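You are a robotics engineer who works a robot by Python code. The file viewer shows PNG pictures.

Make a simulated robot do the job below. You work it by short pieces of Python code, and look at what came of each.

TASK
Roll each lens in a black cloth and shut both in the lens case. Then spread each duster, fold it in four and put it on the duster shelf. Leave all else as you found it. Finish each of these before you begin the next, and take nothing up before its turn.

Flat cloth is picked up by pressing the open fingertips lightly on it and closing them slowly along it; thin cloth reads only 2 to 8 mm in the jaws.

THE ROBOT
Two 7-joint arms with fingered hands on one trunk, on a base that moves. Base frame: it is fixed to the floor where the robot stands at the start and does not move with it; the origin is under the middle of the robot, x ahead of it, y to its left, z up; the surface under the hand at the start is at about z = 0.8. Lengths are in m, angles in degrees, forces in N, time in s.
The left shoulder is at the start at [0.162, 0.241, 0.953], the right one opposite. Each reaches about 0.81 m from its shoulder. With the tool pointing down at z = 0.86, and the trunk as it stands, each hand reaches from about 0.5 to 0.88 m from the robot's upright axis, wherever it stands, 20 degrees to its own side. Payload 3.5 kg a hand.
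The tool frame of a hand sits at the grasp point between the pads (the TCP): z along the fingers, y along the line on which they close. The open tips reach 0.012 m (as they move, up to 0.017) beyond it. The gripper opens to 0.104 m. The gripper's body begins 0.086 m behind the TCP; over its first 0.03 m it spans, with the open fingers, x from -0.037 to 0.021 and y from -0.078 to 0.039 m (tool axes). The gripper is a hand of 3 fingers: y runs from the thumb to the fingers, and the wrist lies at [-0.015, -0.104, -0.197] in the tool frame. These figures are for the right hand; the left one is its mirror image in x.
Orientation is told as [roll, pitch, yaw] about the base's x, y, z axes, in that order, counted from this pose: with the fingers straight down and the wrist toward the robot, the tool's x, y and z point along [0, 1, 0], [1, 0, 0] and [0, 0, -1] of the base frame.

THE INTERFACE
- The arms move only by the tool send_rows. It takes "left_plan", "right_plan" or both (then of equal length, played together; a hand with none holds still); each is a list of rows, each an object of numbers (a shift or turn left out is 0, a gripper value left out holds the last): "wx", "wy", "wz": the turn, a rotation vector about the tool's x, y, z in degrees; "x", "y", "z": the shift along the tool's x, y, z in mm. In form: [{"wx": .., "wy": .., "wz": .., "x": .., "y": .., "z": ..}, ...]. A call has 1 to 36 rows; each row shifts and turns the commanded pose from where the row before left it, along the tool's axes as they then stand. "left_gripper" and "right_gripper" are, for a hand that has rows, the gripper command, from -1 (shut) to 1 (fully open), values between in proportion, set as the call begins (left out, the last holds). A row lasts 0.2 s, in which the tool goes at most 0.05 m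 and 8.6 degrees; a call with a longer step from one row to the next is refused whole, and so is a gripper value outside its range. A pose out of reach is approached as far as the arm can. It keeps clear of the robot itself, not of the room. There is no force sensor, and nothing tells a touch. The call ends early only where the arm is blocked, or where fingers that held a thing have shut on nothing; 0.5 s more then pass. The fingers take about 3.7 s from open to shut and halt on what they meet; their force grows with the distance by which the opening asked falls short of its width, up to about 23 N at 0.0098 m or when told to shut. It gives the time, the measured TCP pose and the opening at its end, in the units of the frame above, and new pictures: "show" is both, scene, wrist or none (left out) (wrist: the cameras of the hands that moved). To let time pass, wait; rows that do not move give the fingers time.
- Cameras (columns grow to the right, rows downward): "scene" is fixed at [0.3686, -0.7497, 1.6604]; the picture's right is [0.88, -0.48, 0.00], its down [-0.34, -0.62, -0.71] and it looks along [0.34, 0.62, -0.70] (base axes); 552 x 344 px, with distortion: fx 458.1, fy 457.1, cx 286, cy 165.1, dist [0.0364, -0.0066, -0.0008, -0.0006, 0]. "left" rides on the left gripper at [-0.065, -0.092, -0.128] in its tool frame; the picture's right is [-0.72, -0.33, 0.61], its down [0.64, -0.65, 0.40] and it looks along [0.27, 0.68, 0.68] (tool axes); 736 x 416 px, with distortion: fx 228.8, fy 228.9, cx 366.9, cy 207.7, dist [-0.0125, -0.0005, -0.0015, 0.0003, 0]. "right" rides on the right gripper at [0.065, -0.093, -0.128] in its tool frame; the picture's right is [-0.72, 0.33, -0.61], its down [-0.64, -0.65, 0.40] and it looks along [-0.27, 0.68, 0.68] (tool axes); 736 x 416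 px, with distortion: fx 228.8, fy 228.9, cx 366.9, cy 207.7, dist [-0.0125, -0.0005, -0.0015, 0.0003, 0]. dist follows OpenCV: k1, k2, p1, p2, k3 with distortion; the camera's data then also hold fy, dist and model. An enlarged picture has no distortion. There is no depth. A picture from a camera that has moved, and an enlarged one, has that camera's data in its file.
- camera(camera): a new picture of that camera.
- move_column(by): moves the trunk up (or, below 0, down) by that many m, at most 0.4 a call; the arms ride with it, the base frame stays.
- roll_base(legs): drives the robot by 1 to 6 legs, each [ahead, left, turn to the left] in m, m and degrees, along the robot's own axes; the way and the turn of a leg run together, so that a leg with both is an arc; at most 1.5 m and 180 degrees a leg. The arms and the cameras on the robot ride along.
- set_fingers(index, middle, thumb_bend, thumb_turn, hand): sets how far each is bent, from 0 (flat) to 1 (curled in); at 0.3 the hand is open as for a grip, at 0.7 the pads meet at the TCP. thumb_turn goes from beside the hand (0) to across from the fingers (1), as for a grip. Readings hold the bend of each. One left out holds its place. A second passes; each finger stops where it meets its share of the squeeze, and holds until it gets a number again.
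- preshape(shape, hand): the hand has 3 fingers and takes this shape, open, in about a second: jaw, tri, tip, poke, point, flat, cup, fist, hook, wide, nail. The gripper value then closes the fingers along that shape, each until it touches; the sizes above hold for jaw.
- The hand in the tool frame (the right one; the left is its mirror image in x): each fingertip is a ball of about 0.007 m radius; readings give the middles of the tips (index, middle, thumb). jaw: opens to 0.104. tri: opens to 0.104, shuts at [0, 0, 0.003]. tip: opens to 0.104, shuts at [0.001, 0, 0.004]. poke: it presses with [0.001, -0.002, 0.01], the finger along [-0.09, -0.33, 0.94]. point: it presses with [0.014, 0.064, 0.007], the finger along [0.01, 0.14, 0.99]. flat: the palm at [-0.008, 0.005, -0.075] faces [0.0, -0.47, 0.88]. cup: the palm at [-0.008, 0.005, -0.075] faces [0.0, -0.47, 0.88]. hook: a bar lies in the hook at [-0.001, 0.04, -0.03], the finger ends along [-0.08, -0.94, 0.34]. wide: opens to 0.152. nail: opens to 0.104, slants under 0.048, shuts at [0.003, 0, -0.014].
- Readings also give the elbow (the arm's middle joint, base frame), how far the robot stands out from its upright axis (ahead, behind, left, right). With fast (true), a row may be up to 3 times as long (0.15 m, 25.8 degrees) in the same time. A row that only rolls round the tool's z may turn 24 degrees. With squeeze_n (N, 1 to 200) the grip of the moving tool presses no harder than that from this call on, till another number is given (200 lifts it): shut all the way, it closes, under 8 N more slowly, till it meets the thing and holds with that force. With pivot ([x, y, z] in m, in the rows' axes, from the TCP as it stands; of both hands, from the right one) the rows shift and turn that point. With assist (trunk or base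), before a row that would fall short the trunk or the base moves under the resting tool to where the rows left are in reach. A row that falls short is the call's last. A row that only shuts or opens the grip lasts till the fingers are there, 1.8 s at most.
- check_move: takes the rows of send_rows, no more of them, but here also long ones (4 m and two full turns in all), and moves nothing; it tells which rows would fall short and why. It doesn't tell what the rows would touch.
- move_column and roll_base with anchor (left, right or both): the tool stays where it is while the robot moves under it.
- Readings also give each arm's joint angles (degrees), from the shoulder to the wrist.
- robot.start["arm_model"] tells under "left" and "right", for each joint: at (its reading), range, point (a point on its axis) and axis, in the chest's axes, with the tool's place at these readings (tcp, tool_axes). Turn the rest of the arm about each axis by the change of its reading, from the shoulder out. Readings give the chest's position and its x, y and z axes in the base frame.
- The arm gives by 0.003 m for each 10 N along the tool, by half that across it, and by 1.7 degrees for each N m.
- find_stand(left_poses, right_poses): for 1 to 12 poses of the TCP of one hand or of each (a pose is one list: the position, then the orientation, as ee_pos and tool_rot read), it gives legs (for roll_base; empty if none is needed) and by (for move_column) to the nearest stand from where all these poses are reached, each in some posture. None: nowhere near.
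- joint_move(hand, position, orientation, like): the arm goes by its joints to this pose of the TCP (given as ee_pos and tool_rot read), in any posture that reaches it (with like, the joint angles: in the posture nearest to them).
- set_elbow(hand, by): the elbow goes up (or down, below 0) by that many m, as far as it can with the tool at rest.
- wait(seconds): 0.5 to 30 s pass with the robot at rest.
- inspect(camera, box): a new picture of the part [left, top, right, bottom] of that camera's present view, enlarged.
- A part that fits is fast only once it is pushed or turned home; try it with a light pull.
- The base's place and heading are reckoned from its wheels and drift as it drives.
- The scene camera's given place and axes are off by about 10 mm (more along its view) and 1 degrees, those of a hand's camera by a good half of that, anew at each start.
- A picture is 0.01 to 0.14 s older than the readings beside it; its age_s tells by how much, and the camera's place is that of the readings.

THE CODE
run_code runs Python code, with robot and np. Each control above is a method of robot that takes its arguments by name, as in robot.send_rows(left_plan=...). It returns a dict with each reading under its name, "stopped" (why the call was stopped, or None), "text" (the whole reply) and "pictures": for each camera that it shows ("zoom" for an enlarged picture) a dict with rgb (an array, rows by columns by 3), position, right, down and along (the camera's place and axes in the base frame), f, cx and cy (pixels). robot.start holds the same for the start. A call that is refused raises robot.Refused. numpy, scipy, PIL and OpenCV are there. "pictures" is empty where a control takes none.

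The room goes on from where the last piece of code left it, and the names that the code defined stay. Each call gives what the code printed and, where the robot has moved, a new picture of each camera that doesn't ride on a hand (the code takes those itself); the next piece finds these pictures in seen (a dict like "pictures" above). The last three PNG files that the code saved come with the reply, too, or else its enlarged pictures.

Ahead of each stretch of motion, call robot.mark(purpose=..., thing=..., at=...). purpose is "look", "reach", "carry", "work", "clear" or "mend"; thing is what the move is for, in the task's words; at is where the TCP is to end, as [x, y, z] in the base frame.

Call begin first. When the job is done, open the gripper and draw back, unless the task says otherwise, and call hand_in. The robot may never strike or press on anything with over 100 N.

Request:
begin()

```text
The code runs in /workdir/runs/start0.
time_s: 0.0
left_ee_pos: [0.5252, 0.2138, 0.9702]
left_tool_rot: [-0.1, 0.0, 0.0]
left_gripper_width: 0.1038
left_shape: jaw
left_bend: [0.3, 0.3, 0.3, 0.97]
left_fingertips: [[-0.0061, 0.0587, 0.0034], [0.0106, 0.0589, 0.0041], [-0.0002, -0.0589, 0.0017]]
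left_joint angles: [141.9, 54.3, -76.4, 120.9, 89.1, -98.2, 66.0]
left_elbow: [0.334, 0.469, 1.053]
right_ee_pos: [0.4845, -0.223, 1.0021]
right_tool_rot: [0.0, 0.1, 0.1]
right_gripper_width: 0.1035
right_shape: jaw
right_bend: [0.3, 0.3, 0.3, 0.97]
right_fingertips: [[0.0061, 0.0584, 0.0025], [-0.0108, 0.0592, 0.0043], [0.0004, -0.0591, 0.0018]]
right_joint angles: [154.3, 57.0, -80.9, 122.6, -81.4, 99.2, -113.6]
right_elbow: [0.301, -0.478, 1.079]
trunk travel left (down, up): [-0.055, 0.699]
robot x, y, heading: [-0.0013, -0.0019, 0.2]
stands out: [0.6, 0.24, 0.54, 0.54]
chest position: [0.1437, -0.0, 0.9606]
chest axes: [[0.917, 0.0, -0.399], [0.0, 1.0, 0.0], [0.399, 0.0, 0.917]]
at 0 s; pictures: scene
```

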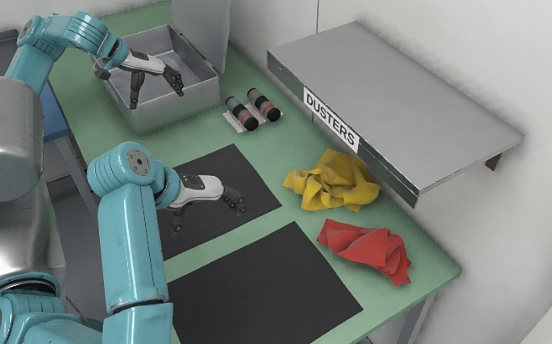

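```python
from PIL import Image
import cv2
print(robot.start.keys())
print(robot.start['arm_model'])
def save(pic,name,s=1):
    im=Image.fromarray(pic['rgb'].astype(np.uint8))
    if s!=1: im=im.resize((int(im.width*s),int(im.height*s)),Image.BICUBIC)
    im.save(name)
P={}
for c in ['scene','left','right']:
    r=robot.camera(camera=c)
    P[c]=r['pictures'][c]
    print({k:v for k,v in P[c].items() if k!='rgb'})
    save(P[c],c+'.png',2 if c!='scene' else 2.5)
```

```text
dict_keys(['stopped', 'text', 'time_s', 'left_ee_pos', 'left_tool_rot', 'left_gripper_width', 'left_shape', 'left_bend', 'left_fingertips', 'left_joint angles', 'left_elbow', 'right_ee_pos', 'right_tool_rot', 'right_gripper_width', 'right_shape', 'right_bend', 'right_fingertips', 'right_joint angles', 'right_elbow', 'trunk travel left (down, up)', 'robot x, y, heading', 'stands out', 'chest position', 'chest axes', 'pictures', 'arm_model'])
{'left': {'at': [141.85, 54.29, -76.43, 120.9, 89.05, -98.16, 66.01], 'range': [[-66.0, 170.0], [-23.0, 147.0], [-147.0, 147.0], [2.0, 144.0], [-164.0, 164.0], [-115.0, 115.0], [-172.0, 172.0]], 'point': [[0.02, 0.1735, 0.0], [0.02, 0.2405, 0.0], [0.0526, 0.314, 0.0415], [0.1375, 0.4691, 0.1605], [0.1575, 0.4002, 0.2206], [0.1717, 0.2291, 0.3003], [0.2195, 0.2291, 0.2732]], 'axis': [[0.0, -1.0, 0.0], [-0.7864, 0.0, 0.6177], [-0.3606, -0.8119, -0.4591], [0.8821, -0.137, -0.4507], [-0.0749, 0.9039, -0.4212], [-0.4503, -0.4075, -0.7944], [-0.8701, 0.0007, 0.4929]], 'slides': [False, False, False, False, False, False, False], 'tcp': [0.346, 0.2138, 0.161], 'tool_axes': [[0.0001, 1.0, -0.0012], [0.9173, 0.0004, 0.3983], [0.3983, -0.0011, -0.9173]]}, 'right': {'at': [154.35, 57.02, -80.9, 122.6, -81.44, 99.2, -113.61], 'range': [[-66.0, 170.0], [-23.0, 147.0], [-147.0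, 147.0], [2.0, 144.0], [-164.0, 164.0], [-115.0, 115.0], [-172.0, 172.0]], 'point': [[0.02, -0.1735, 0.0], [0.02, -0.2405, 0.0], [0.0413, -0.3164, 0.0444], [0.0973, -0.4781, 0.1714], [0.1112, -0.4095, 0.2335], [0.1217, -0.2382, 0.3135], [0.1695, -0.2382, 0.2864]], 'axis': [[0.0, -1.0, 0.0], [0.9014, 0.0, -0.4329], [0.2357, -0.8389, 0.4907], [-0.9475, -0.0861, 0.3079], [0.055, 0.9047, 0.4224], [-0.4524, 0.3997, -0.7972], [0.8699, 0.0006, -0.4933]], 'slides': [False, False, False, False, False, False, False], 'tcp': [0.2959, -0.223, 0.1741], 'tool_axes': [[-0.0009, 1.0, -0.0004], [0.9174, 0.001, 0.3979], [0.3979, 0.0001, -0.9174]]}}
{'position': array([ 0.3686, -0.7497,  1.6604]), 'right': array([ 0.8768, -0.4809,  0.    ]), 'down': array([-0.3387, -0.6176, -0.7098]), 'along': array([ 0.3413,  0.6223, -0.7044]), 'f': 458.1, 'cx': 286.0, 'cy': 165.1, 'fy': 457.1, 'dist': array([ 0.0364, -0.0066, -0.0008, -0.0006,  0.    ]), 'model': 'radial', 'age_s': 0.022}
{'position': array([0.4325, 0.149 , 1.0989]), 'right': array([-0.3267, -0.7196, -0.6127]), 'down': array([-0.6534,  0.6404, -0.4037]), 'along': array([ 0.6829,  0.2685, -0.6793]), 'f': 228.8, 'cx': 366.9, 'cy': 207.7, 'fy': 228.9, 'dist': array([-0.0125, -0.0005, -0.0015,  0.0003,  0.    ]), 'model': 'radial', 'age_s': 0.023}
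{'position': array([ 0.3911, -0.1581,  1.1317]), 'right': array([ 0.3278, -0.7196,  0.6121]), 'down': array([-0.653 , -0.6408, -0.4037]), 'along': array([ 0.6827, -0.2673, -0.68  ]), 'f': 228.8, 'cx': 366.9, 'cy': 207.7, 'fy': 228.9, 'dist': array([-0.0125, -0.0005, -0.0015,  0.0003,  0.    ]), 'model': 'radial', 'age_s': 0.046}
at 0 s; pictures: scene.png, left.png, right.png
```

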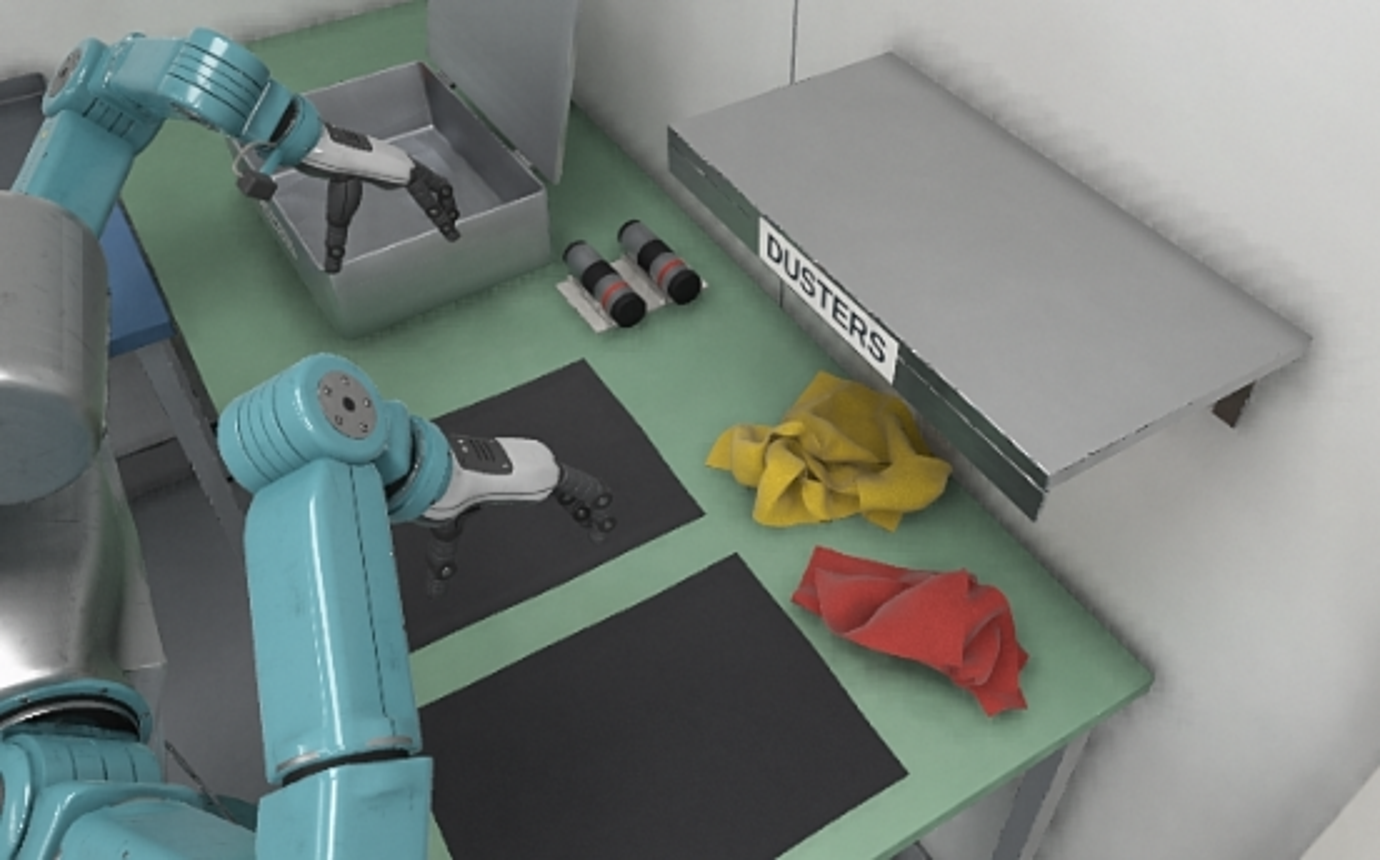

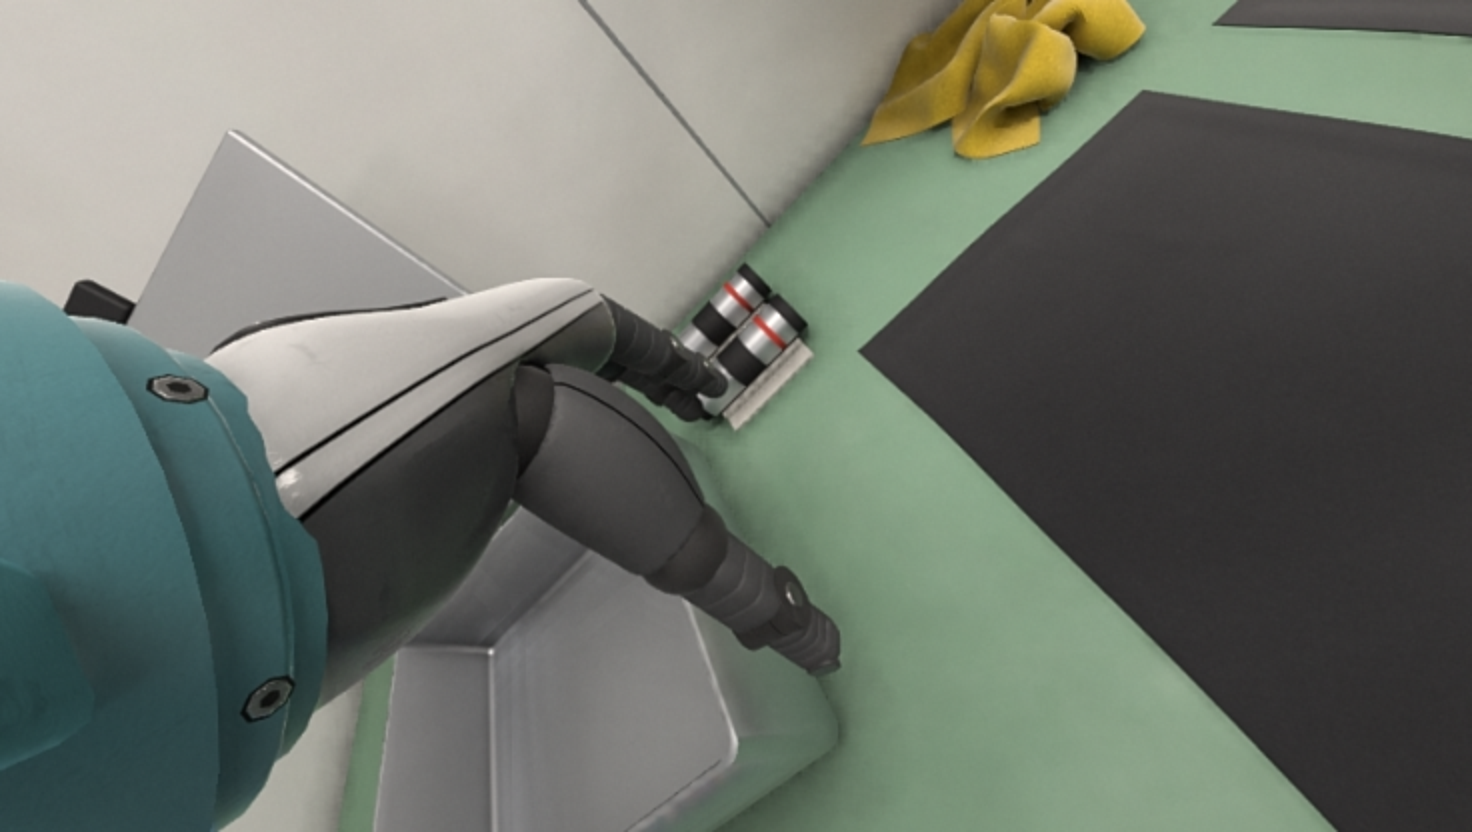

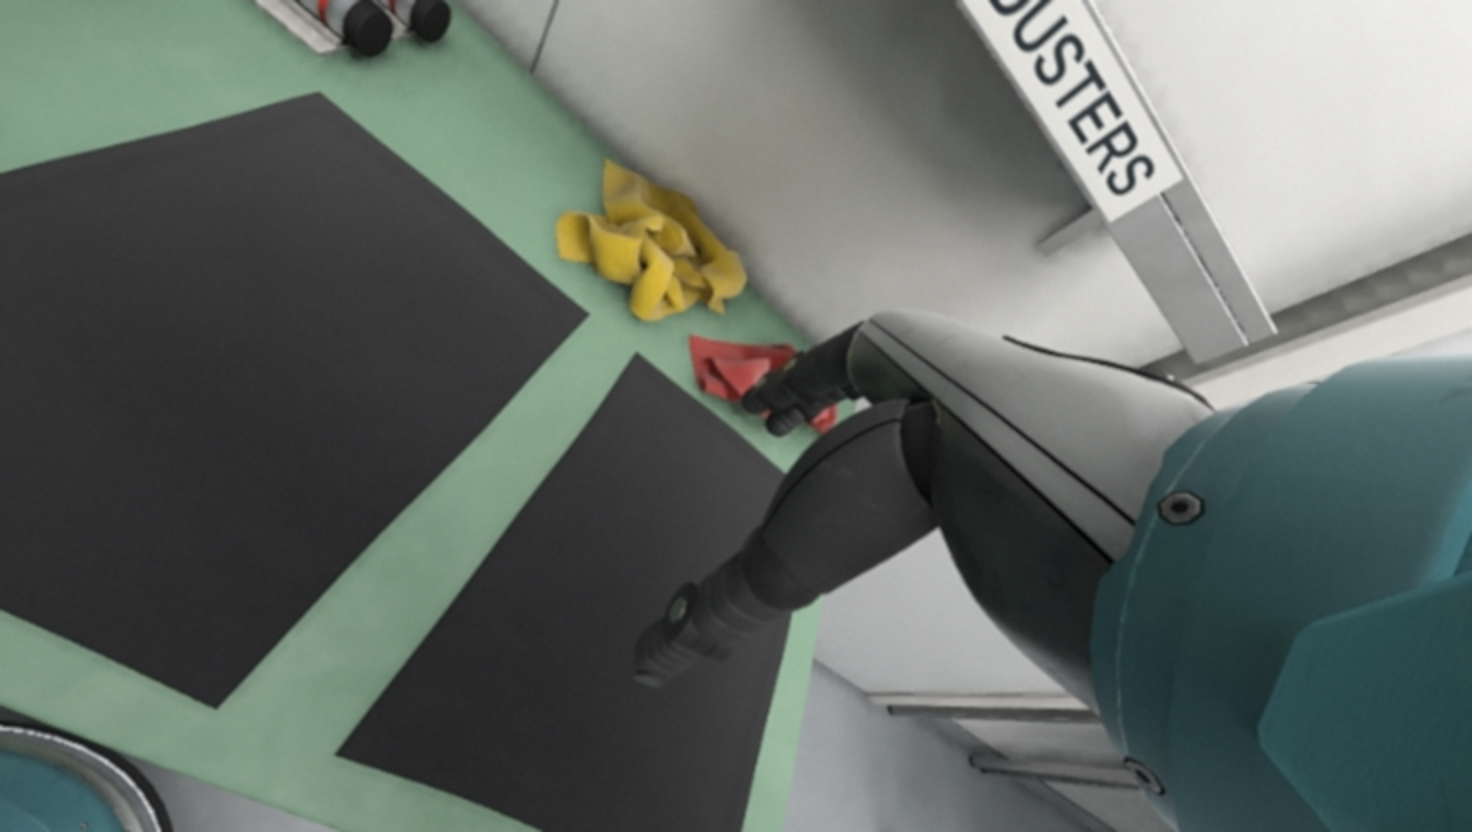

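```python
def K(p): return np.array([[p['f'],0,p['cx']],[0,p.get('fy',p['f']),p['cy']],[0,0,1.]])
def ray(p,u,v):
    d=p.get('dist',None)
    d=np.zeros(5) if d is None else np.array(d,float)
    x,y=cv2.undistortPoints(np.array([[[u,v]]],float),K(p),d)[0,0]
    r=np.array(p['right'])*x+np.array(p['down'])*y+np.array(p['along'])
    return np.array(p['position']),r/np.linalg.norm(r)
def onz(p,u,v,z=0.8):
    o,r=ray(p,u,v); return o+r*(z-o[2])/r[2]
def proj(p,X):
    X=np.atleast_2d(np.array(X,float))-np.array(p['position'])
    c=np.stack([X@np.array(p['right']),X@np.array(p['down']),X@np.array(p['along'])],1)
    d=p.get('dist',None)
    d=np.zeros(5) if d is None else np.array(d,float)
    uv,_=cv2.projectPoints(c,np.zeros(3),np.zeros(3),K(p),d)
    return uv[:,0]
def tri(*obs):
    A=np.zeros((3,3));b=np.zeros(3);R=[]
    for p,u,v in obs:
        o,r=ray(p,u,v);M=np.eye(3)-np.outer(r,r);A+=M;b+=M@o;R.append((o,M))
    X=np.linalg.solve(A,b)
    return X,[round(float(np.linalg.norm(M@(X-o))),4) for o,M in R]
np.set_printoptions(precision=4,suppress=True)
S,L,R_=P['scene'],P['left'],P['right']
print('c1 far left',tri((S,584/2.5,358/2.5),(L,860/2,351/2),(R_,320/2,92/2)))
print('c1 far right',tri((S,706/2.5,514/2.5),(L,1143/2,91/2),(R_,590/2,314/2)))
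print('c2 far left',tri((S,737/2.5,552/2.5),(L,1214/2,24/2),(R_,637/2,352/2)))
Z={}
for n,b in dict(lens=[200,70,300,145],case=[70,0,250,140],dust=[270,135,430,295]).items():
    r=robot.inspect(camera='scene',box=b); Z[n]=r['pictures']['zoom']; save(Z[n],'z_'+n+'.png'); print(Z[n]['rgb'].shape,{k:v for k,v in Z[n].items() if k!='rgb'})
```

```text
c1 far left (array([0.6908, 0.1431, 0.8032]), [0.0088, 0.0025, 0.0064])
c1 far right (array([ 0.7028, -0.1147,  0.8018]), [0.0064, 0.0022, 0.0049])
c2 far left (array([ 0.7061, -0.1696,  0.8017]), [0.0064, 0.0022, 0.005])
(347, 552, 3) {'position': array([ 0.3686, -0.7497,  1.6604]), 'right': array([ 0.8768, -0.4809,  0.    ]), 'down': array([-0.3387, -0.6176, -0.7098]), 'along': array([ 0.3413,  0.6223, -0.7044]), 'f': 2114.9, 'cx': 441.9, 'cy': 439.2, 'age_s': 0.022}
(347, 552, 3) {'position': array([ 0.3686, -0.7497,  1.6604]), 'right': array([ 0.8768, -0.4809,  0.    ]), 'down': array([-0.3387, -0.6176, -0.7098]), 'along': array([ 0.3413,  0.6223, -0.7044]), 'f': 1136.6, 'cx': 585.9, 'cy': 408.1, 'age_s': 0.022}
(347, 552, 3) {'position': array([ 0.3686, -0.7497,  1.6604]), 'right': array([ 0.8768, -0.4809,  0.    ]), 'down': array([-0.3387, -0.6176, -0.7098]), 'along': array([ 0.3413,  0.6223, -0.7044]), 'f': 992.2, 'cx': 137.7, 'cy': 65.3, 'age_s': 0.022}
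at 0 s; pictures: z_lens.png, z_case.png, z_dust.png
```

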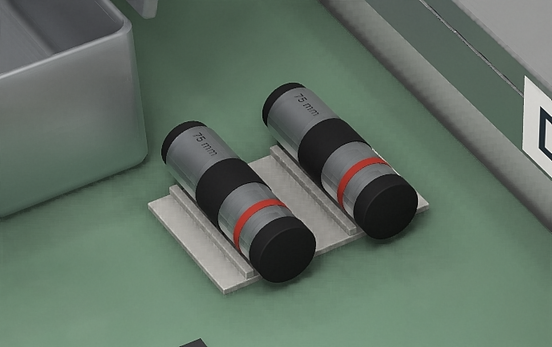

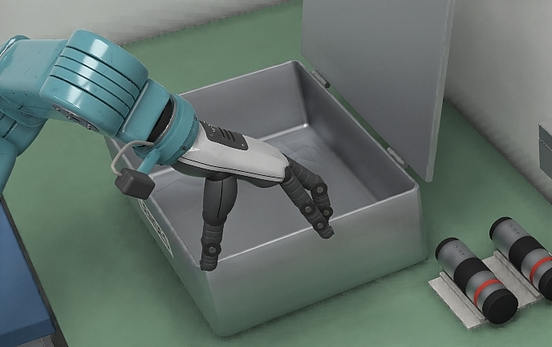

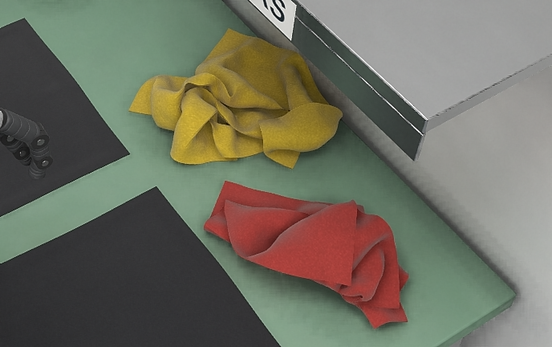

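```python
print('hands only', tri((L,860/2,351/2),(R_,320/2,92/2)), tri((L,1143/2,91/2),(R_,590/2,314/2)),tri((L,1214/2,24/2),(R_,637/2,352/2)))
for n,(p,u,v) in dict(c1fl_S=(S,584/2.5,358/2.5),c1fl_L=(L,430,175.5),c1fl_R=(R_,160,46),c1fr_S=(S,706/2.5,514/2.5),c1fr_L=(L,571.5,45.5),c1fr_R=(R_,295,157),
   c1nr=(R_,217/2,708/2),c2nl=(R_,336/2,753/2),c2fl=(R_,637/2,352/2),c2fl_S=(S,737/2.5,552/2.5),c2fr=(S,908/2.5,773/2.5),
   tab_fr=(S,1153/2.5,680/2.5),tab_b=(S,575/2.5,100/2.5),tab_n1=(S,218/2.5,415/2.5),tab_n2=(S,122/2.5,205/2.5),tab_nR=(R_,0,705/2),tab_nR2=(R_,335/2,830/2),tab_r=(S,880/2.5,855/2.5),
   case_nr=(S,345/2.5,337/2.5),case_fr=(S,552/2.5,260/2.5),case_nrL=(L,838/2,735/2)).items():
    print(n,onz(p,u,v,0.8))
for n,b in dict(l1=[320,110,440,230],).items():
    r=robot.inspect(camera='left',box=b); Z[n]=r['pictures']['zoom']; save(Z[n],'z_'+n+'.png')
r=robot.inspect(camera='left',box=[0,40,260,200]); Z['lid']=r['pictures']['zoom']; save(Z['lid'],'z_lid.png')
r=robot.inspect(camera='right',box=[100,0,260,70]); Z['r1']=r['pictures']['zoom']; save(Z['r1'],'z_r1.png')
```

```text
hands only (array([0.6904, 0.1414, 0.798 ]), [0.0018, 0.0018]) (array([ 0.699 , -0.1153,  0.8014]), [0.0018, 0.0018]) (array([ 0.7017, -0.1697,  0.802 ]), [0.002, 0.002])
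c1fl_S [0.6988 0.1574 0.8   ]
c1fl_L [0.691  0.1414 0.8   ]
c1fl_R [0.6863 0.1386 0.8   ]
c1fr_S [ 0.7099 -0.109   0.8   ]
c1fr_L [ 0.7028 -0.1177  0.8   ]
c1fr_R [ 0.6978 -0.1153  0.8   ]
c1nr [ 0.3654 -0.129   0.8   ]
c2nl [ 0.3691 -0.1824  0.8   ]
c2fl [ 0.7008 -0.1697  0.8   ]
c2fl_S [ 0.7133 -0.1646  0.8   ]
c2fr [ 0.7232 -0.4273  0.8   ]
tab_fr [ 0.9583 -0.457   0.8   ]
tab_b [0.9191 0.6803 0.8   ]
tab_n1 [0.3233 0.2598 0.8   ]
tab_n2 [0.2989 0.7109 0.8   ]
tab_nR [ 0.3395 -0.0715  0.8   ]
tab_nR2 [ 0.3458 -0.2037  0.8   ]
tab_r [ 0.6648 -0.4721  0.8   ]
case_nr [0.4754 0.3201 0.8   ]
case_fr [0.7382 0.3411 0.8   ]
case_nrL [0.4723 0.2992 0.8   ]
at 0 s; pictures: z_l1.png, z_lid.png, z_r1.png
```

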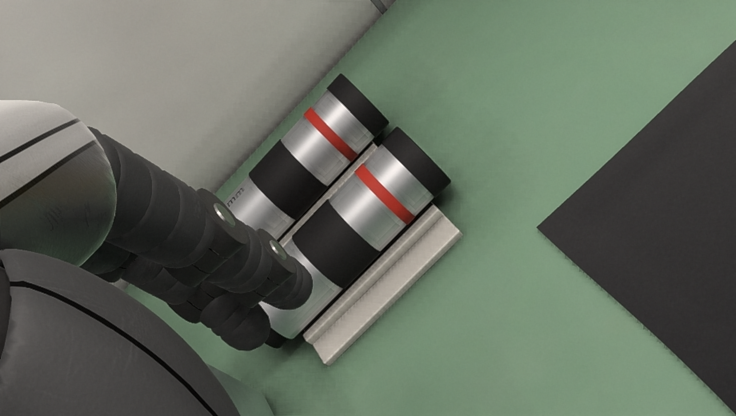

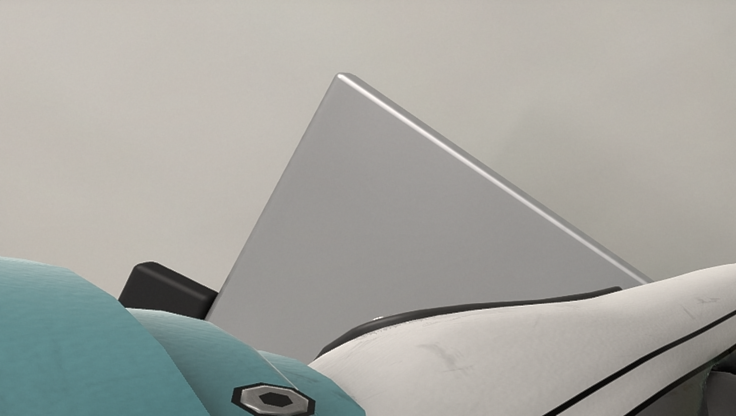

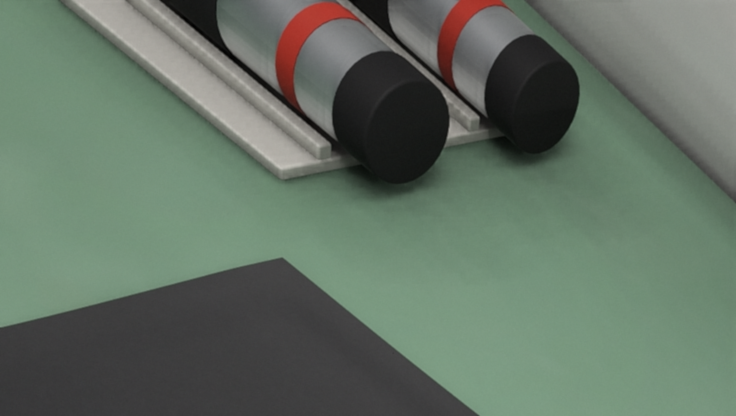

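```python
import os
print(os.getcwd())
from PIL import ImageDraw
def zoom(cam,box,name=None):
    p=robot.inspect(camera=cam,box=[int(b) for b in box])['pictures']['zoom']; p['cam']=cam
    if name: Z[name]=p
    return p
def enh(rgb,g=1.0):
    return (255*(rgb/255.)**g).astype(np.uint8)
def show(p,name,s=2,g=1.0,pts=None,grid=False):
    im=Image.fromarray(enh(p['rgb'],g)); im=im.resize((int(im.width*s),int(im.height*s)),Image.BICUBIC)
    d=ImageDraw.Draw(im)
    if pts is not None:
        for i,(u,v) in enumerate(proj(p,pts)):
            u=(u+.5)*s-.5;v=(v+.5)*s-.5
            d.ellipse([u-3,v-3,u+3,v+3],outline=(255,0,255)); d.text((u+4,v+2),str(i),fill=(255,0,255))
    im.save(name)
for c in P: P[c]['cam']=c
show(zoom('scene',[90,55,200,120],'lh'),'a.png',2,0.7)
show(zoom('scene',[160,180,310,250],'rh'),'b.png',2,0.5)
show(zoom('scene',[255,10,540,220],'shelf'),'c.png',2,1)
```

```text
/workdir/runs/start0
at 0 s; pictures: a.png, b.png, c.png
```

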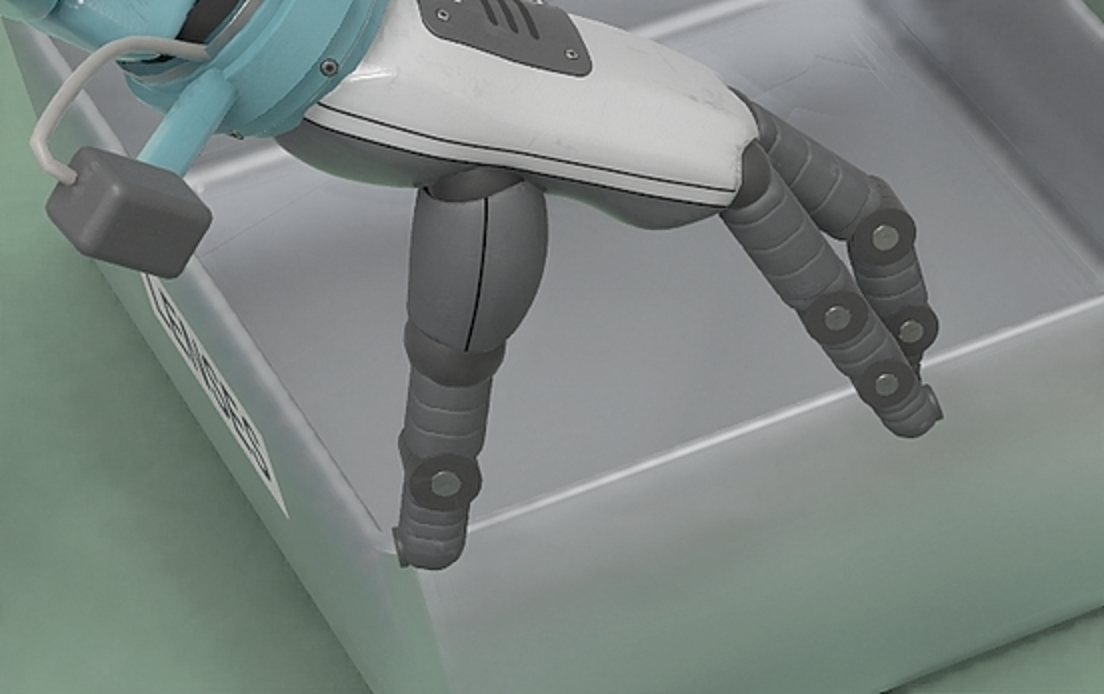

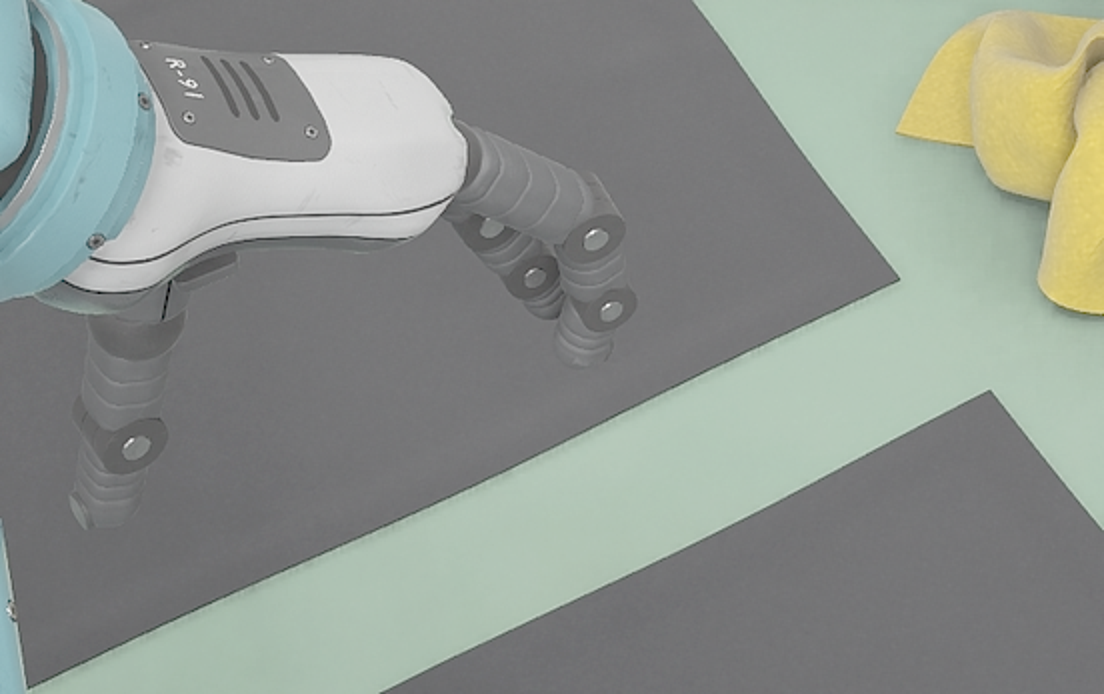

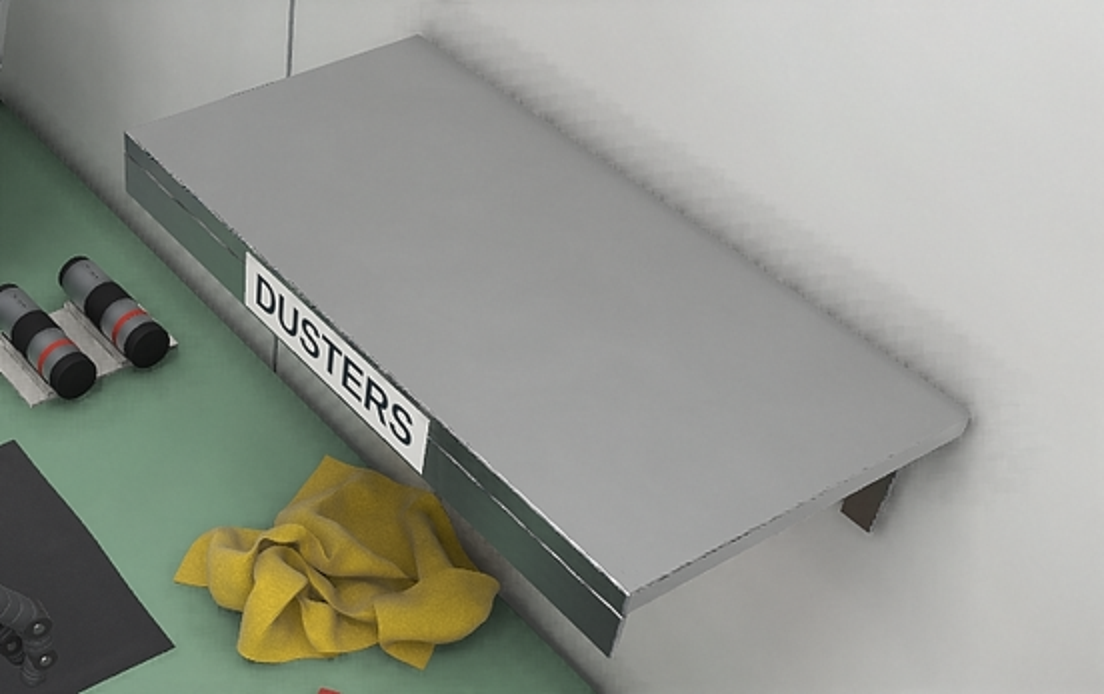

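```python
from scipy.spatial.transform import Rotation as Rot
R0=np.array([[0,1,0],[1,0,0],[0,0,-1.]]).T
def RM(rpy): return Rot.from_euler('xyz',rpy,degrees=True).as_matrix()@R0
def RPY(R): return Rot.from_matrix(R@R0.T).as_euler('xyz',degrees=True)
def tips(r,h): return np.array(r[h+'_ee_pos'])+np.array(r[h+'_fingertips'])@RM(r[h+'_tool_rot']).T
st=robot.start
show(zoom('left',[320,150,450,350],'lf'),'a.png',2,0.6,tips(st,'left'))
show(zoom('right',[290,150,430,355],'rf'),'b.png',2,0.6,tips(st,'right'))
show(zoom('right',[470,0,660,190],'rshelf'),'c.png',2,1)
for k,h in [('lh','left'),('rh','right')]: print(k,(proj(Z[k],tips(st,h))+.5)*2-.5)
```

```text
lh [[882.713  441.4309]
 [861.7379 408.7242]
 [406.9878 563.2623]]
rh [[518.7193 297.6601]
 [549.7072 346.6551]
 [ 79.3578 493.3036]]
at 0 s; pictures: a.png, b.png, c.png
```

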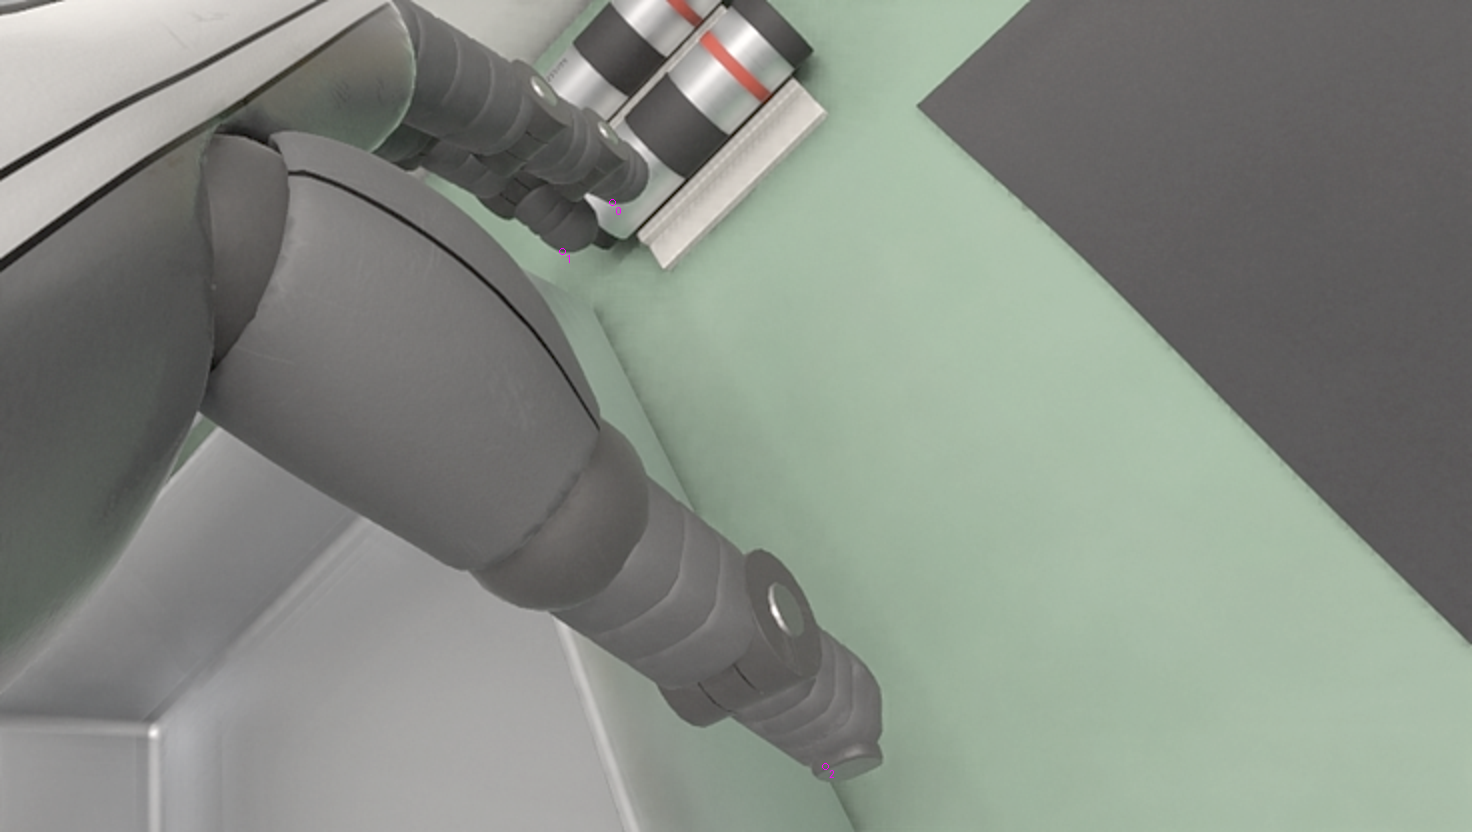

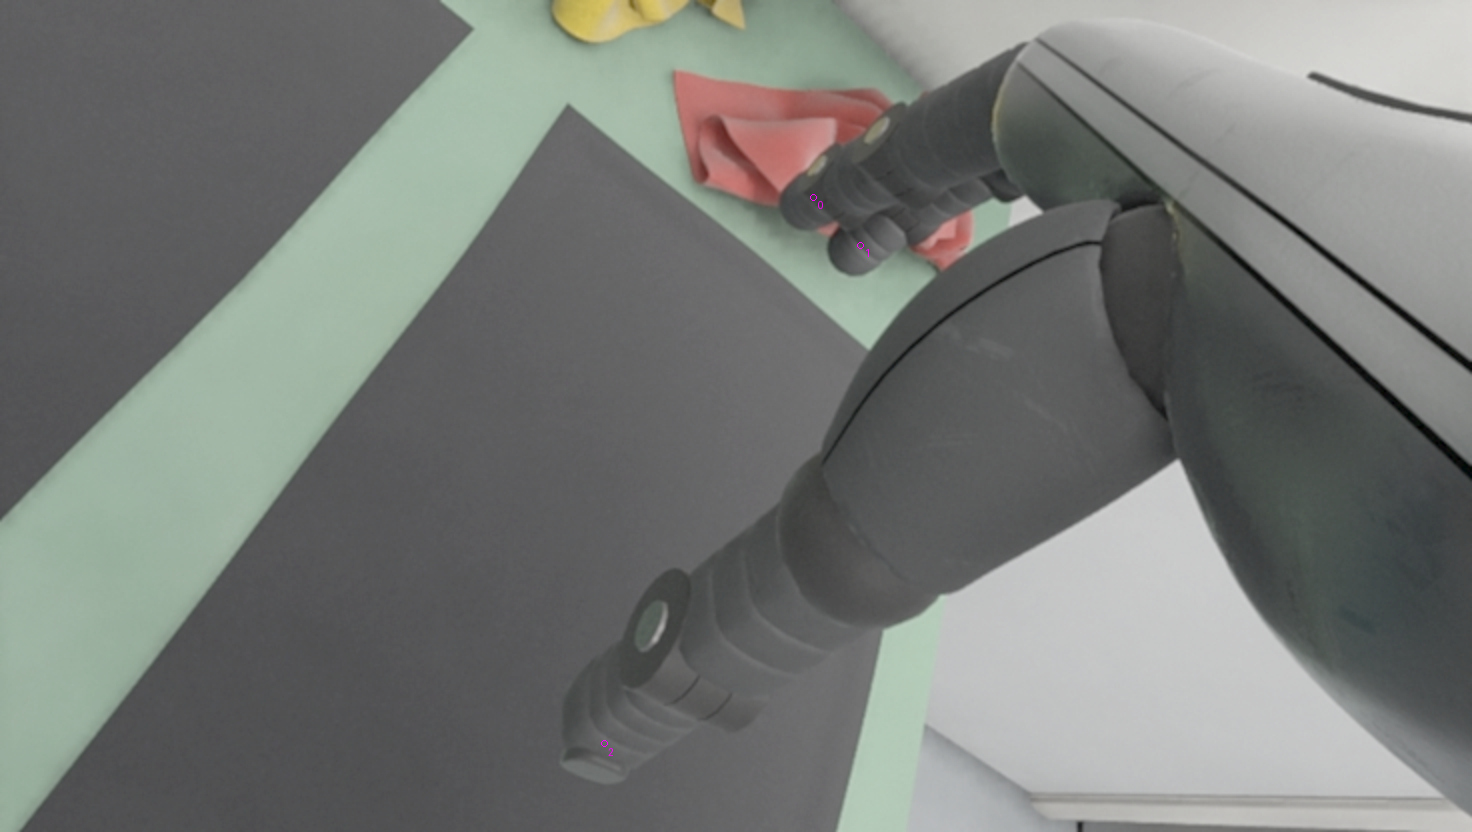

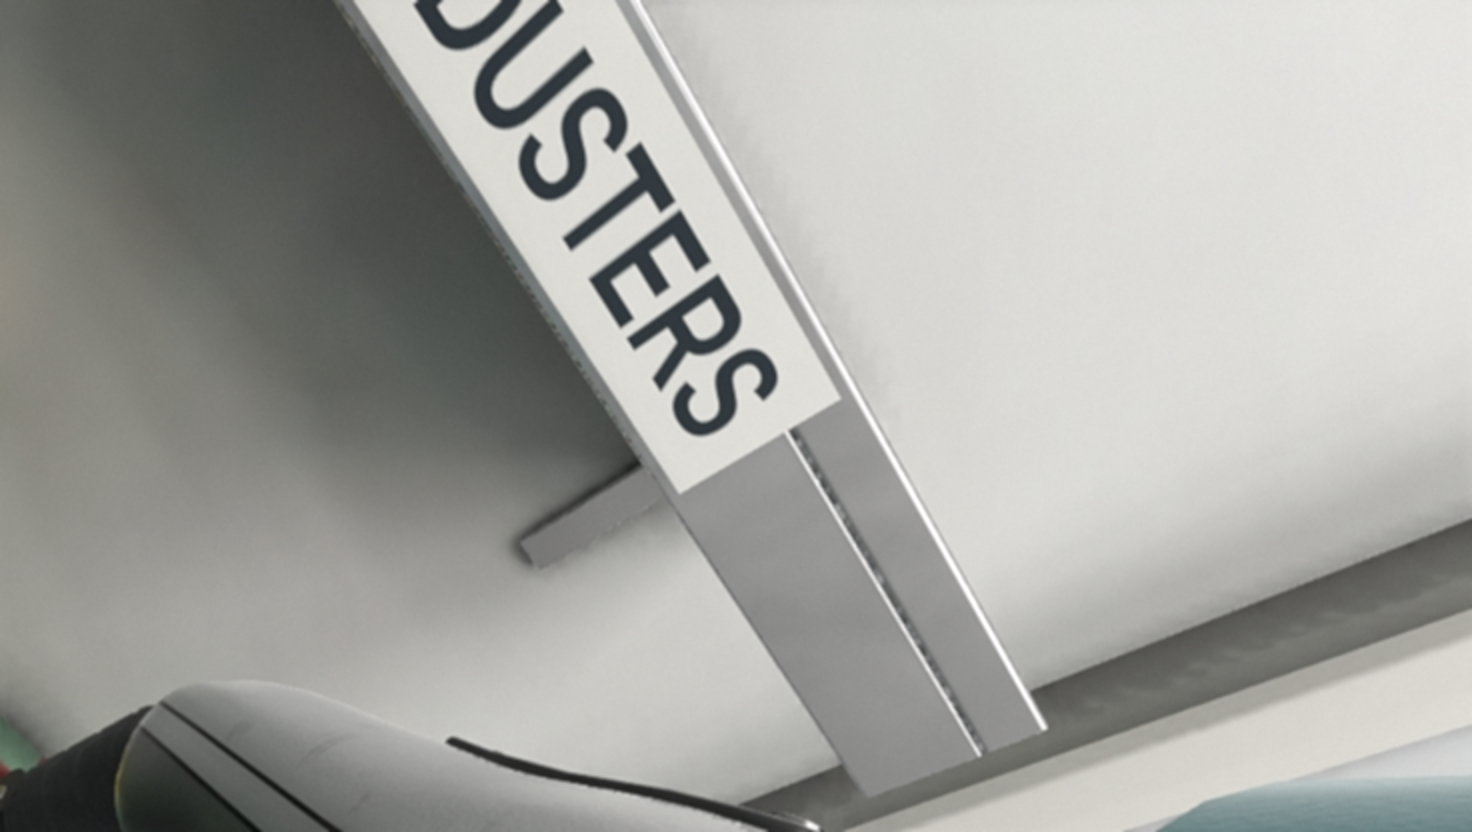

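```python
from scipy.optimize import least_squares
CAL={c:np.zeros(6) for c in ['scene','left','right']}
def cor(p,cal=None):
    if p.get('done'): return p
    d=(cal or CAL)[p['cam']]
    A=np.stack([p['right'],p['down'],p['along']],1)
    A2=A@Rot.from_rotvec(d[3:]).as_matrix()
    q=dict(p);q['position']=np.array(p['position'])+A@d[:3];q['right'],q['down'],q['along']=A2.T;q['done']=True
    return q
OBS=[];KNOWN={};PLANE={}
def ob(n,p,u,v,s=1,sig=None):
    u=(u+.5)/s-.5;v=(v+.5)/s-.5
    OBS.append((n,p,u,v,sig or 0.0012))
def BA(verbose=True):
    global CAL,LM
    names=sorted({o[0] for o in OBS if o[0] not in KNOWN})
    x0=[np.concatenate([CAL[c] for c in CAL]),[0.8]]
    for n in names:
        oo=[(cor(o[1]),o[2],o[3]) for o in OBS if o[0]==n]
        x0.append(tri(*oo)[0] if len(oo)>1 else onz(*oo[0]))
    x0=np.concatenate(x0)
    rays=[]
    for n,p,u,v,sg in OBS:
        o,r=ray(p,u,v);A=np.stack([p['right'],p['down'],p['along']],1)
        rays.append((A,o,A.T@r))
    def f(x):
        cal={c:x[6*i:6*i+6] for i,c in enumerate(CAL)}
        Rm={c:Rot.from_rotvec(cal[c][3:]).as_matrix() for c in cal}
        lm=dict(KNOWN);lm.update({n:x[19+3*i:22+3*i] for i,n in enumerate(names)})
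        res=[]
        for (n,p,u,v,sg),(A,o,rc) in zip(OBS,rays):
            c=p['cam'];X=lm[n]-(o+A@cal[c][:3]);X=(A@Rm[c]).T@X
            res+=list(np.cross(X/np.linalg.norm(X),rc)/sg)
        for c in cal:
            k=1 if c=='scene' else .6
            res+=list(cal[c][:3]/(np.array([.007,.007,.012])*k))+list(cal[c][3:]/(0.012*k))
        for n in PLANE:
            if n in lm: res.append((lm[n][2]-x[18]-PLANE[n])/0.0007)
        res.append((x[18]-0.8)/0.01)
        return np.array(res)
    s=least_squares(f,x0,loss='soft_l1',f_scale=2)
    x=s.x;CAL={c:x[6*i:6*i+6] for i,c in enumerate(CAL)}
    LM={n:x[19+3*i:22+3*i] for i,n in enumerate(names)}
    if verbose:
        print('table',x[18]);print(CAL)
        for n in LM: print(n,LM[n])
        r=np.linalg.norm(s.fun[:3*len(OBS)].reshape(-1,3),axis=1)
        print([(o[0],o[1]['cam'],round(e,1)) for o,e in zip(OBS,r) if e>1.8])
for k in Z:
    if 'cam' not in Z[k]: Z[k]['cam']={'l1':'left','lid':'left','r1':'right'}.get(k,'scene')
for h in ['left','right']:
    for i,t in enumerate(tips(st,h)): KNOWN[h[0]+'t%d'%i]=t
for n,k,u,v in [('lt0','lf',620,176),('lt1','lf',571,224),('lt2','lf',840,726),('rt0','rf',807,202),('rt1','rf',856,248),('rt2','rf',606,730)]: ob(n,Z[k],u,v,2,0.006)
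for n,k,u,v in [('lt0','lh',908,410),('lt2','lh',436,541),('rt0','rh',545,295),('rt1','rh',583,341),('rt2','rh',110,500)]: ob(n,Z[k],u,v,2,0.0015)
ob('c1fl',Z['lf'],917,105,2);ob('c1fl',Z['r1'],283,258);ob('c1fl',Z['lens'],200,338)
ob('c1fr',Z['rf'],474,29,2);ob('c1fr',L,1143,91,2,.003);ob('c1fr',Z['rh'],900,280,2)
ob('c2fl',Z['rf'],568,103,2);ob('c2fl',L,1214,24,2,.003);ob('c2fl',Z['rh'],990,390,2)
ob('tray_nr',Z['l1'],461,233);ob('tray_nr',Z['r1'],283,177);ob('tray_nr',Z['lens'],224,292)
ob('tray_nl',Z['l1'],326,364);ob('tray_nl',Z['lens'],148,204)
ob('sh_frt',Z['rshelf'],1047,728,2);ob('sh_frt',Z['shelf'],627,596,2)
ob('sh_frb',Z['rshelf'],868,797,2,.003);ob('sh_frb',Z['shelf'],611,657,2)
ob('lab_rt',Z['rshelf'],841,399,2);ob('lab_rt',Z['shelf'],430,420,2)
ob('lab_rb',Z['rshelf'],680,494,2);ob('lab_rb',Z['shelf'],422,473,2)
ob('y_fl',L,862,146,2,.003);ob('y_fl',R_,608,160,2,.003);ob('y_fl',Z['shelf'],327,457,2)
ob('r_l',Z['rf'],674,70,2);ob('r_l',Z['dust'],224,180)
ob('case_nl_in',Z['lf'],153,730,2,.003);ob('case_nl_in',Z['lh'],198,187,2,.002)
ob('case_nr_top',L,735,752,2,.005);ob('case_nr_top',Z['lh'],395,545,2,.003)
ob('lens1_end',Z['r1'],408,133,1,.002);ob('lens1_end',Z['lens'],287,256)
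ob('lens2_end',Z['r1'],546,103,1,.002);ob('lens2_end',Z['lens'],391,212)
ob('c1nr',R_,217,708,2,.003);ob('c2nl',R_,336,753,2,.003);ob('c2fr',S,908,773,2.5)
for n in ['c1fl','c1fr','c2fl','c1nr','c2nl','c2fr']: PLANE[n]=0.002
BA()
```

```text
table 0.801809913561191
{'scene': array([-0.0058, -0.0052,  0.0191, -0.0098, -0.0048,  0.0027]), 'left': array([-0.0029,  0.0046, -0.0021, -0.0033,  0.0035, -0.    ]), 'right': array([ 0.0018, -0.0007, -0.0073,  0.0034, -0.0054,  0.0013])}
c1fl [0.6849 0.147  0.8039]
c1fr [ 0.6957 -0.111   0.8037]
c1nr [ 0.361  -0.1256  0.8038]
c2fl [ 0.6991 -0.1646  0.8039]
c2fr [ 0.7102 -0.4202  0.8038]
c2nl [ 0.3649 -0.1794  0.8038]
case_nl_in [0.4386 0.1719 1.0898]
case_nr_top [0.4673 0.3009 0.9051]
lab_rb [ 0.7255 -0.318   1.1368]
lab_rt [ 0.7255 -0.3181  1.172 ]
lens1_end [0.7504 0.163  0.8289]
lens2_end [0.8238 0.1695 0.8299]
r_l [ 0.7655 -0.195   0.807 ]
sh_frb [ 0.7337 -0.4504  1.1336]
sh_frt [ 0.7331 -0.4494  1.1743]
tray_nl [0.7048 0.2733 0.8072]
tray_nr [0.7142 0.1764 0.8043]
y_fl [0.8983 0.0033 0.8045]
[('case_nl_in', 'scene', np.float64(3.8))]
at 0 s; pictures: none, as the robot has not moved
```

```python
OBS=[o for o in OBS if o[0]!='case_nl_in']
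BA(False); print(CAL,LM['c1fl'],LM['lens1_end'],LM['lens2_end'],LM['sh_frt'])
def W(p,u,v,z=0.803,s=1): return onz(cor(p),(u+.5)/s-.5,(v+.5)/s-.5,z)
def T(*obs): return tri(*[(cor(p),(u+.5)/s-.5,(v+.5)/s-.5) for p,u,v,s in obs])
def draw(p,name,lines,s=2,g=1.0):
    q=cor(p)
    im=Image.fromarray(enh(p['rgb'],g)); im=im.resize((int(im.width*s),int(im.height*s)),Image.BICUBIC)
    d=ImageDraw.Draw(im)
    for ln in lines:
        uv=(proj(q,ln)+.5)*s-.5
        if len(uv)==1: u,v=uv[0]; d.ellipse([u-3,v-3,u+3,v+3],outline=(255,0,255))
        else: d.line([tuple(a) for a in uv],fill=(255,0,255),width=1)
    im.save(name)
def circ(c,ax,r):
    ax=np.array(ax,float);ax/=np.linalg.norm(ax);a=np.cross(ax,[0,0,1.]);a/=np.linalg.norm(a);b=np.cross(ax,a)
    t=np.linspace(0,2*np.pi,40)
    return np.array(c)+r*(np.outer(np.cos(t),a)+np.outer(np.sin(t),b))
ax=LM['tray_nl']-LM['tray_nr'];ax[2]=0;ax/=np.linalg.norm(ax);print(ax,np.degrees(np.arctan2(-ax[0],ax[1])))
ls=[]
for n in ['lens1_end','lens2_end']:
    ls+=[circ(LM[n],ax,0.019),circ(LM[n]+ax*0.125,ax,0.018)]
draw(Z['lens'],'a.png',ls);draw(Z['l1'],'b.png',ls)
zc=LM['case_nr_top'][2]
for n,(u,v) in dict(nr=(208,263),fr=(418,186),fl=(297,60),nl=(104,118)).items(): print('rim',n,W(Z['case'],u,v,zc))
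for n,(u,v) in dict(nr=(220,338),fr=(429,260)).items(): print('base',n,W(Z['case'],u,v))
for n,(u,v) in dict(fl=(125,131),bl=(420,35),br=(971,416),fr=(627,596)).items(): print('shelf',n,W(Z['shelf'],u,v,LM['sh_frt'][2],2))
print(W(S,1153,680,s=2.5),W(S,575,100,s=2.5),W(S,218,415,s=2.5),W(R_,0,705,s=2),W(S,880,855,s=2.5))
```

```text
{'scene': array([-0.0047, -0.0074,  0.0129, -0.0118, -0.0047,  0.0041]), 'left': array([-0.0021,  0.0055, -0.0005, -0.0011,  0.001 , -0.    ]), 'right': array([ 0.0015, -0.0012, -0.0079,  0.002 , -0.0041,  0.0011])} [0.6859 0.1476 0.8029] [0.7517 0.164  0.8279] [0.8257 0.1705 0.8286] [ 0.735  -0.4512  1.1754]
[-0.0998  0.995   0.    ] 5.7275623412810495
rim nr [0.4745 0.2947 0.9101]
rim fr [0.7238 0.3172 0.9101]
rim fl [0.6968 0.6642 0.9101]
rim nl [0.4413 0.6428 0.9101]
base nr [0.4638 0.3016 0.803 ]
base fr [0.7253 0.3173 0.803 ]
shelf fl [ 0.7161 -0.0225  1.1754]
shelf bl [ 0.9346 -0.0128  1.1754]
shelf br [ 0.9509 -0.4425  1.1754]
shelf fr [ 0.7344 -0.4519  1.1754]
[ 0.941  -0.4525  0.803 ] [0.8972 0.6535 0.803 ] [0.3165 0.254  0.803 ] [ 0.3343 -0.0672  0.803 ] [ 0.6537 -0.4665  0.803 ]
at 0 s; pictures: a.png, b.png
```

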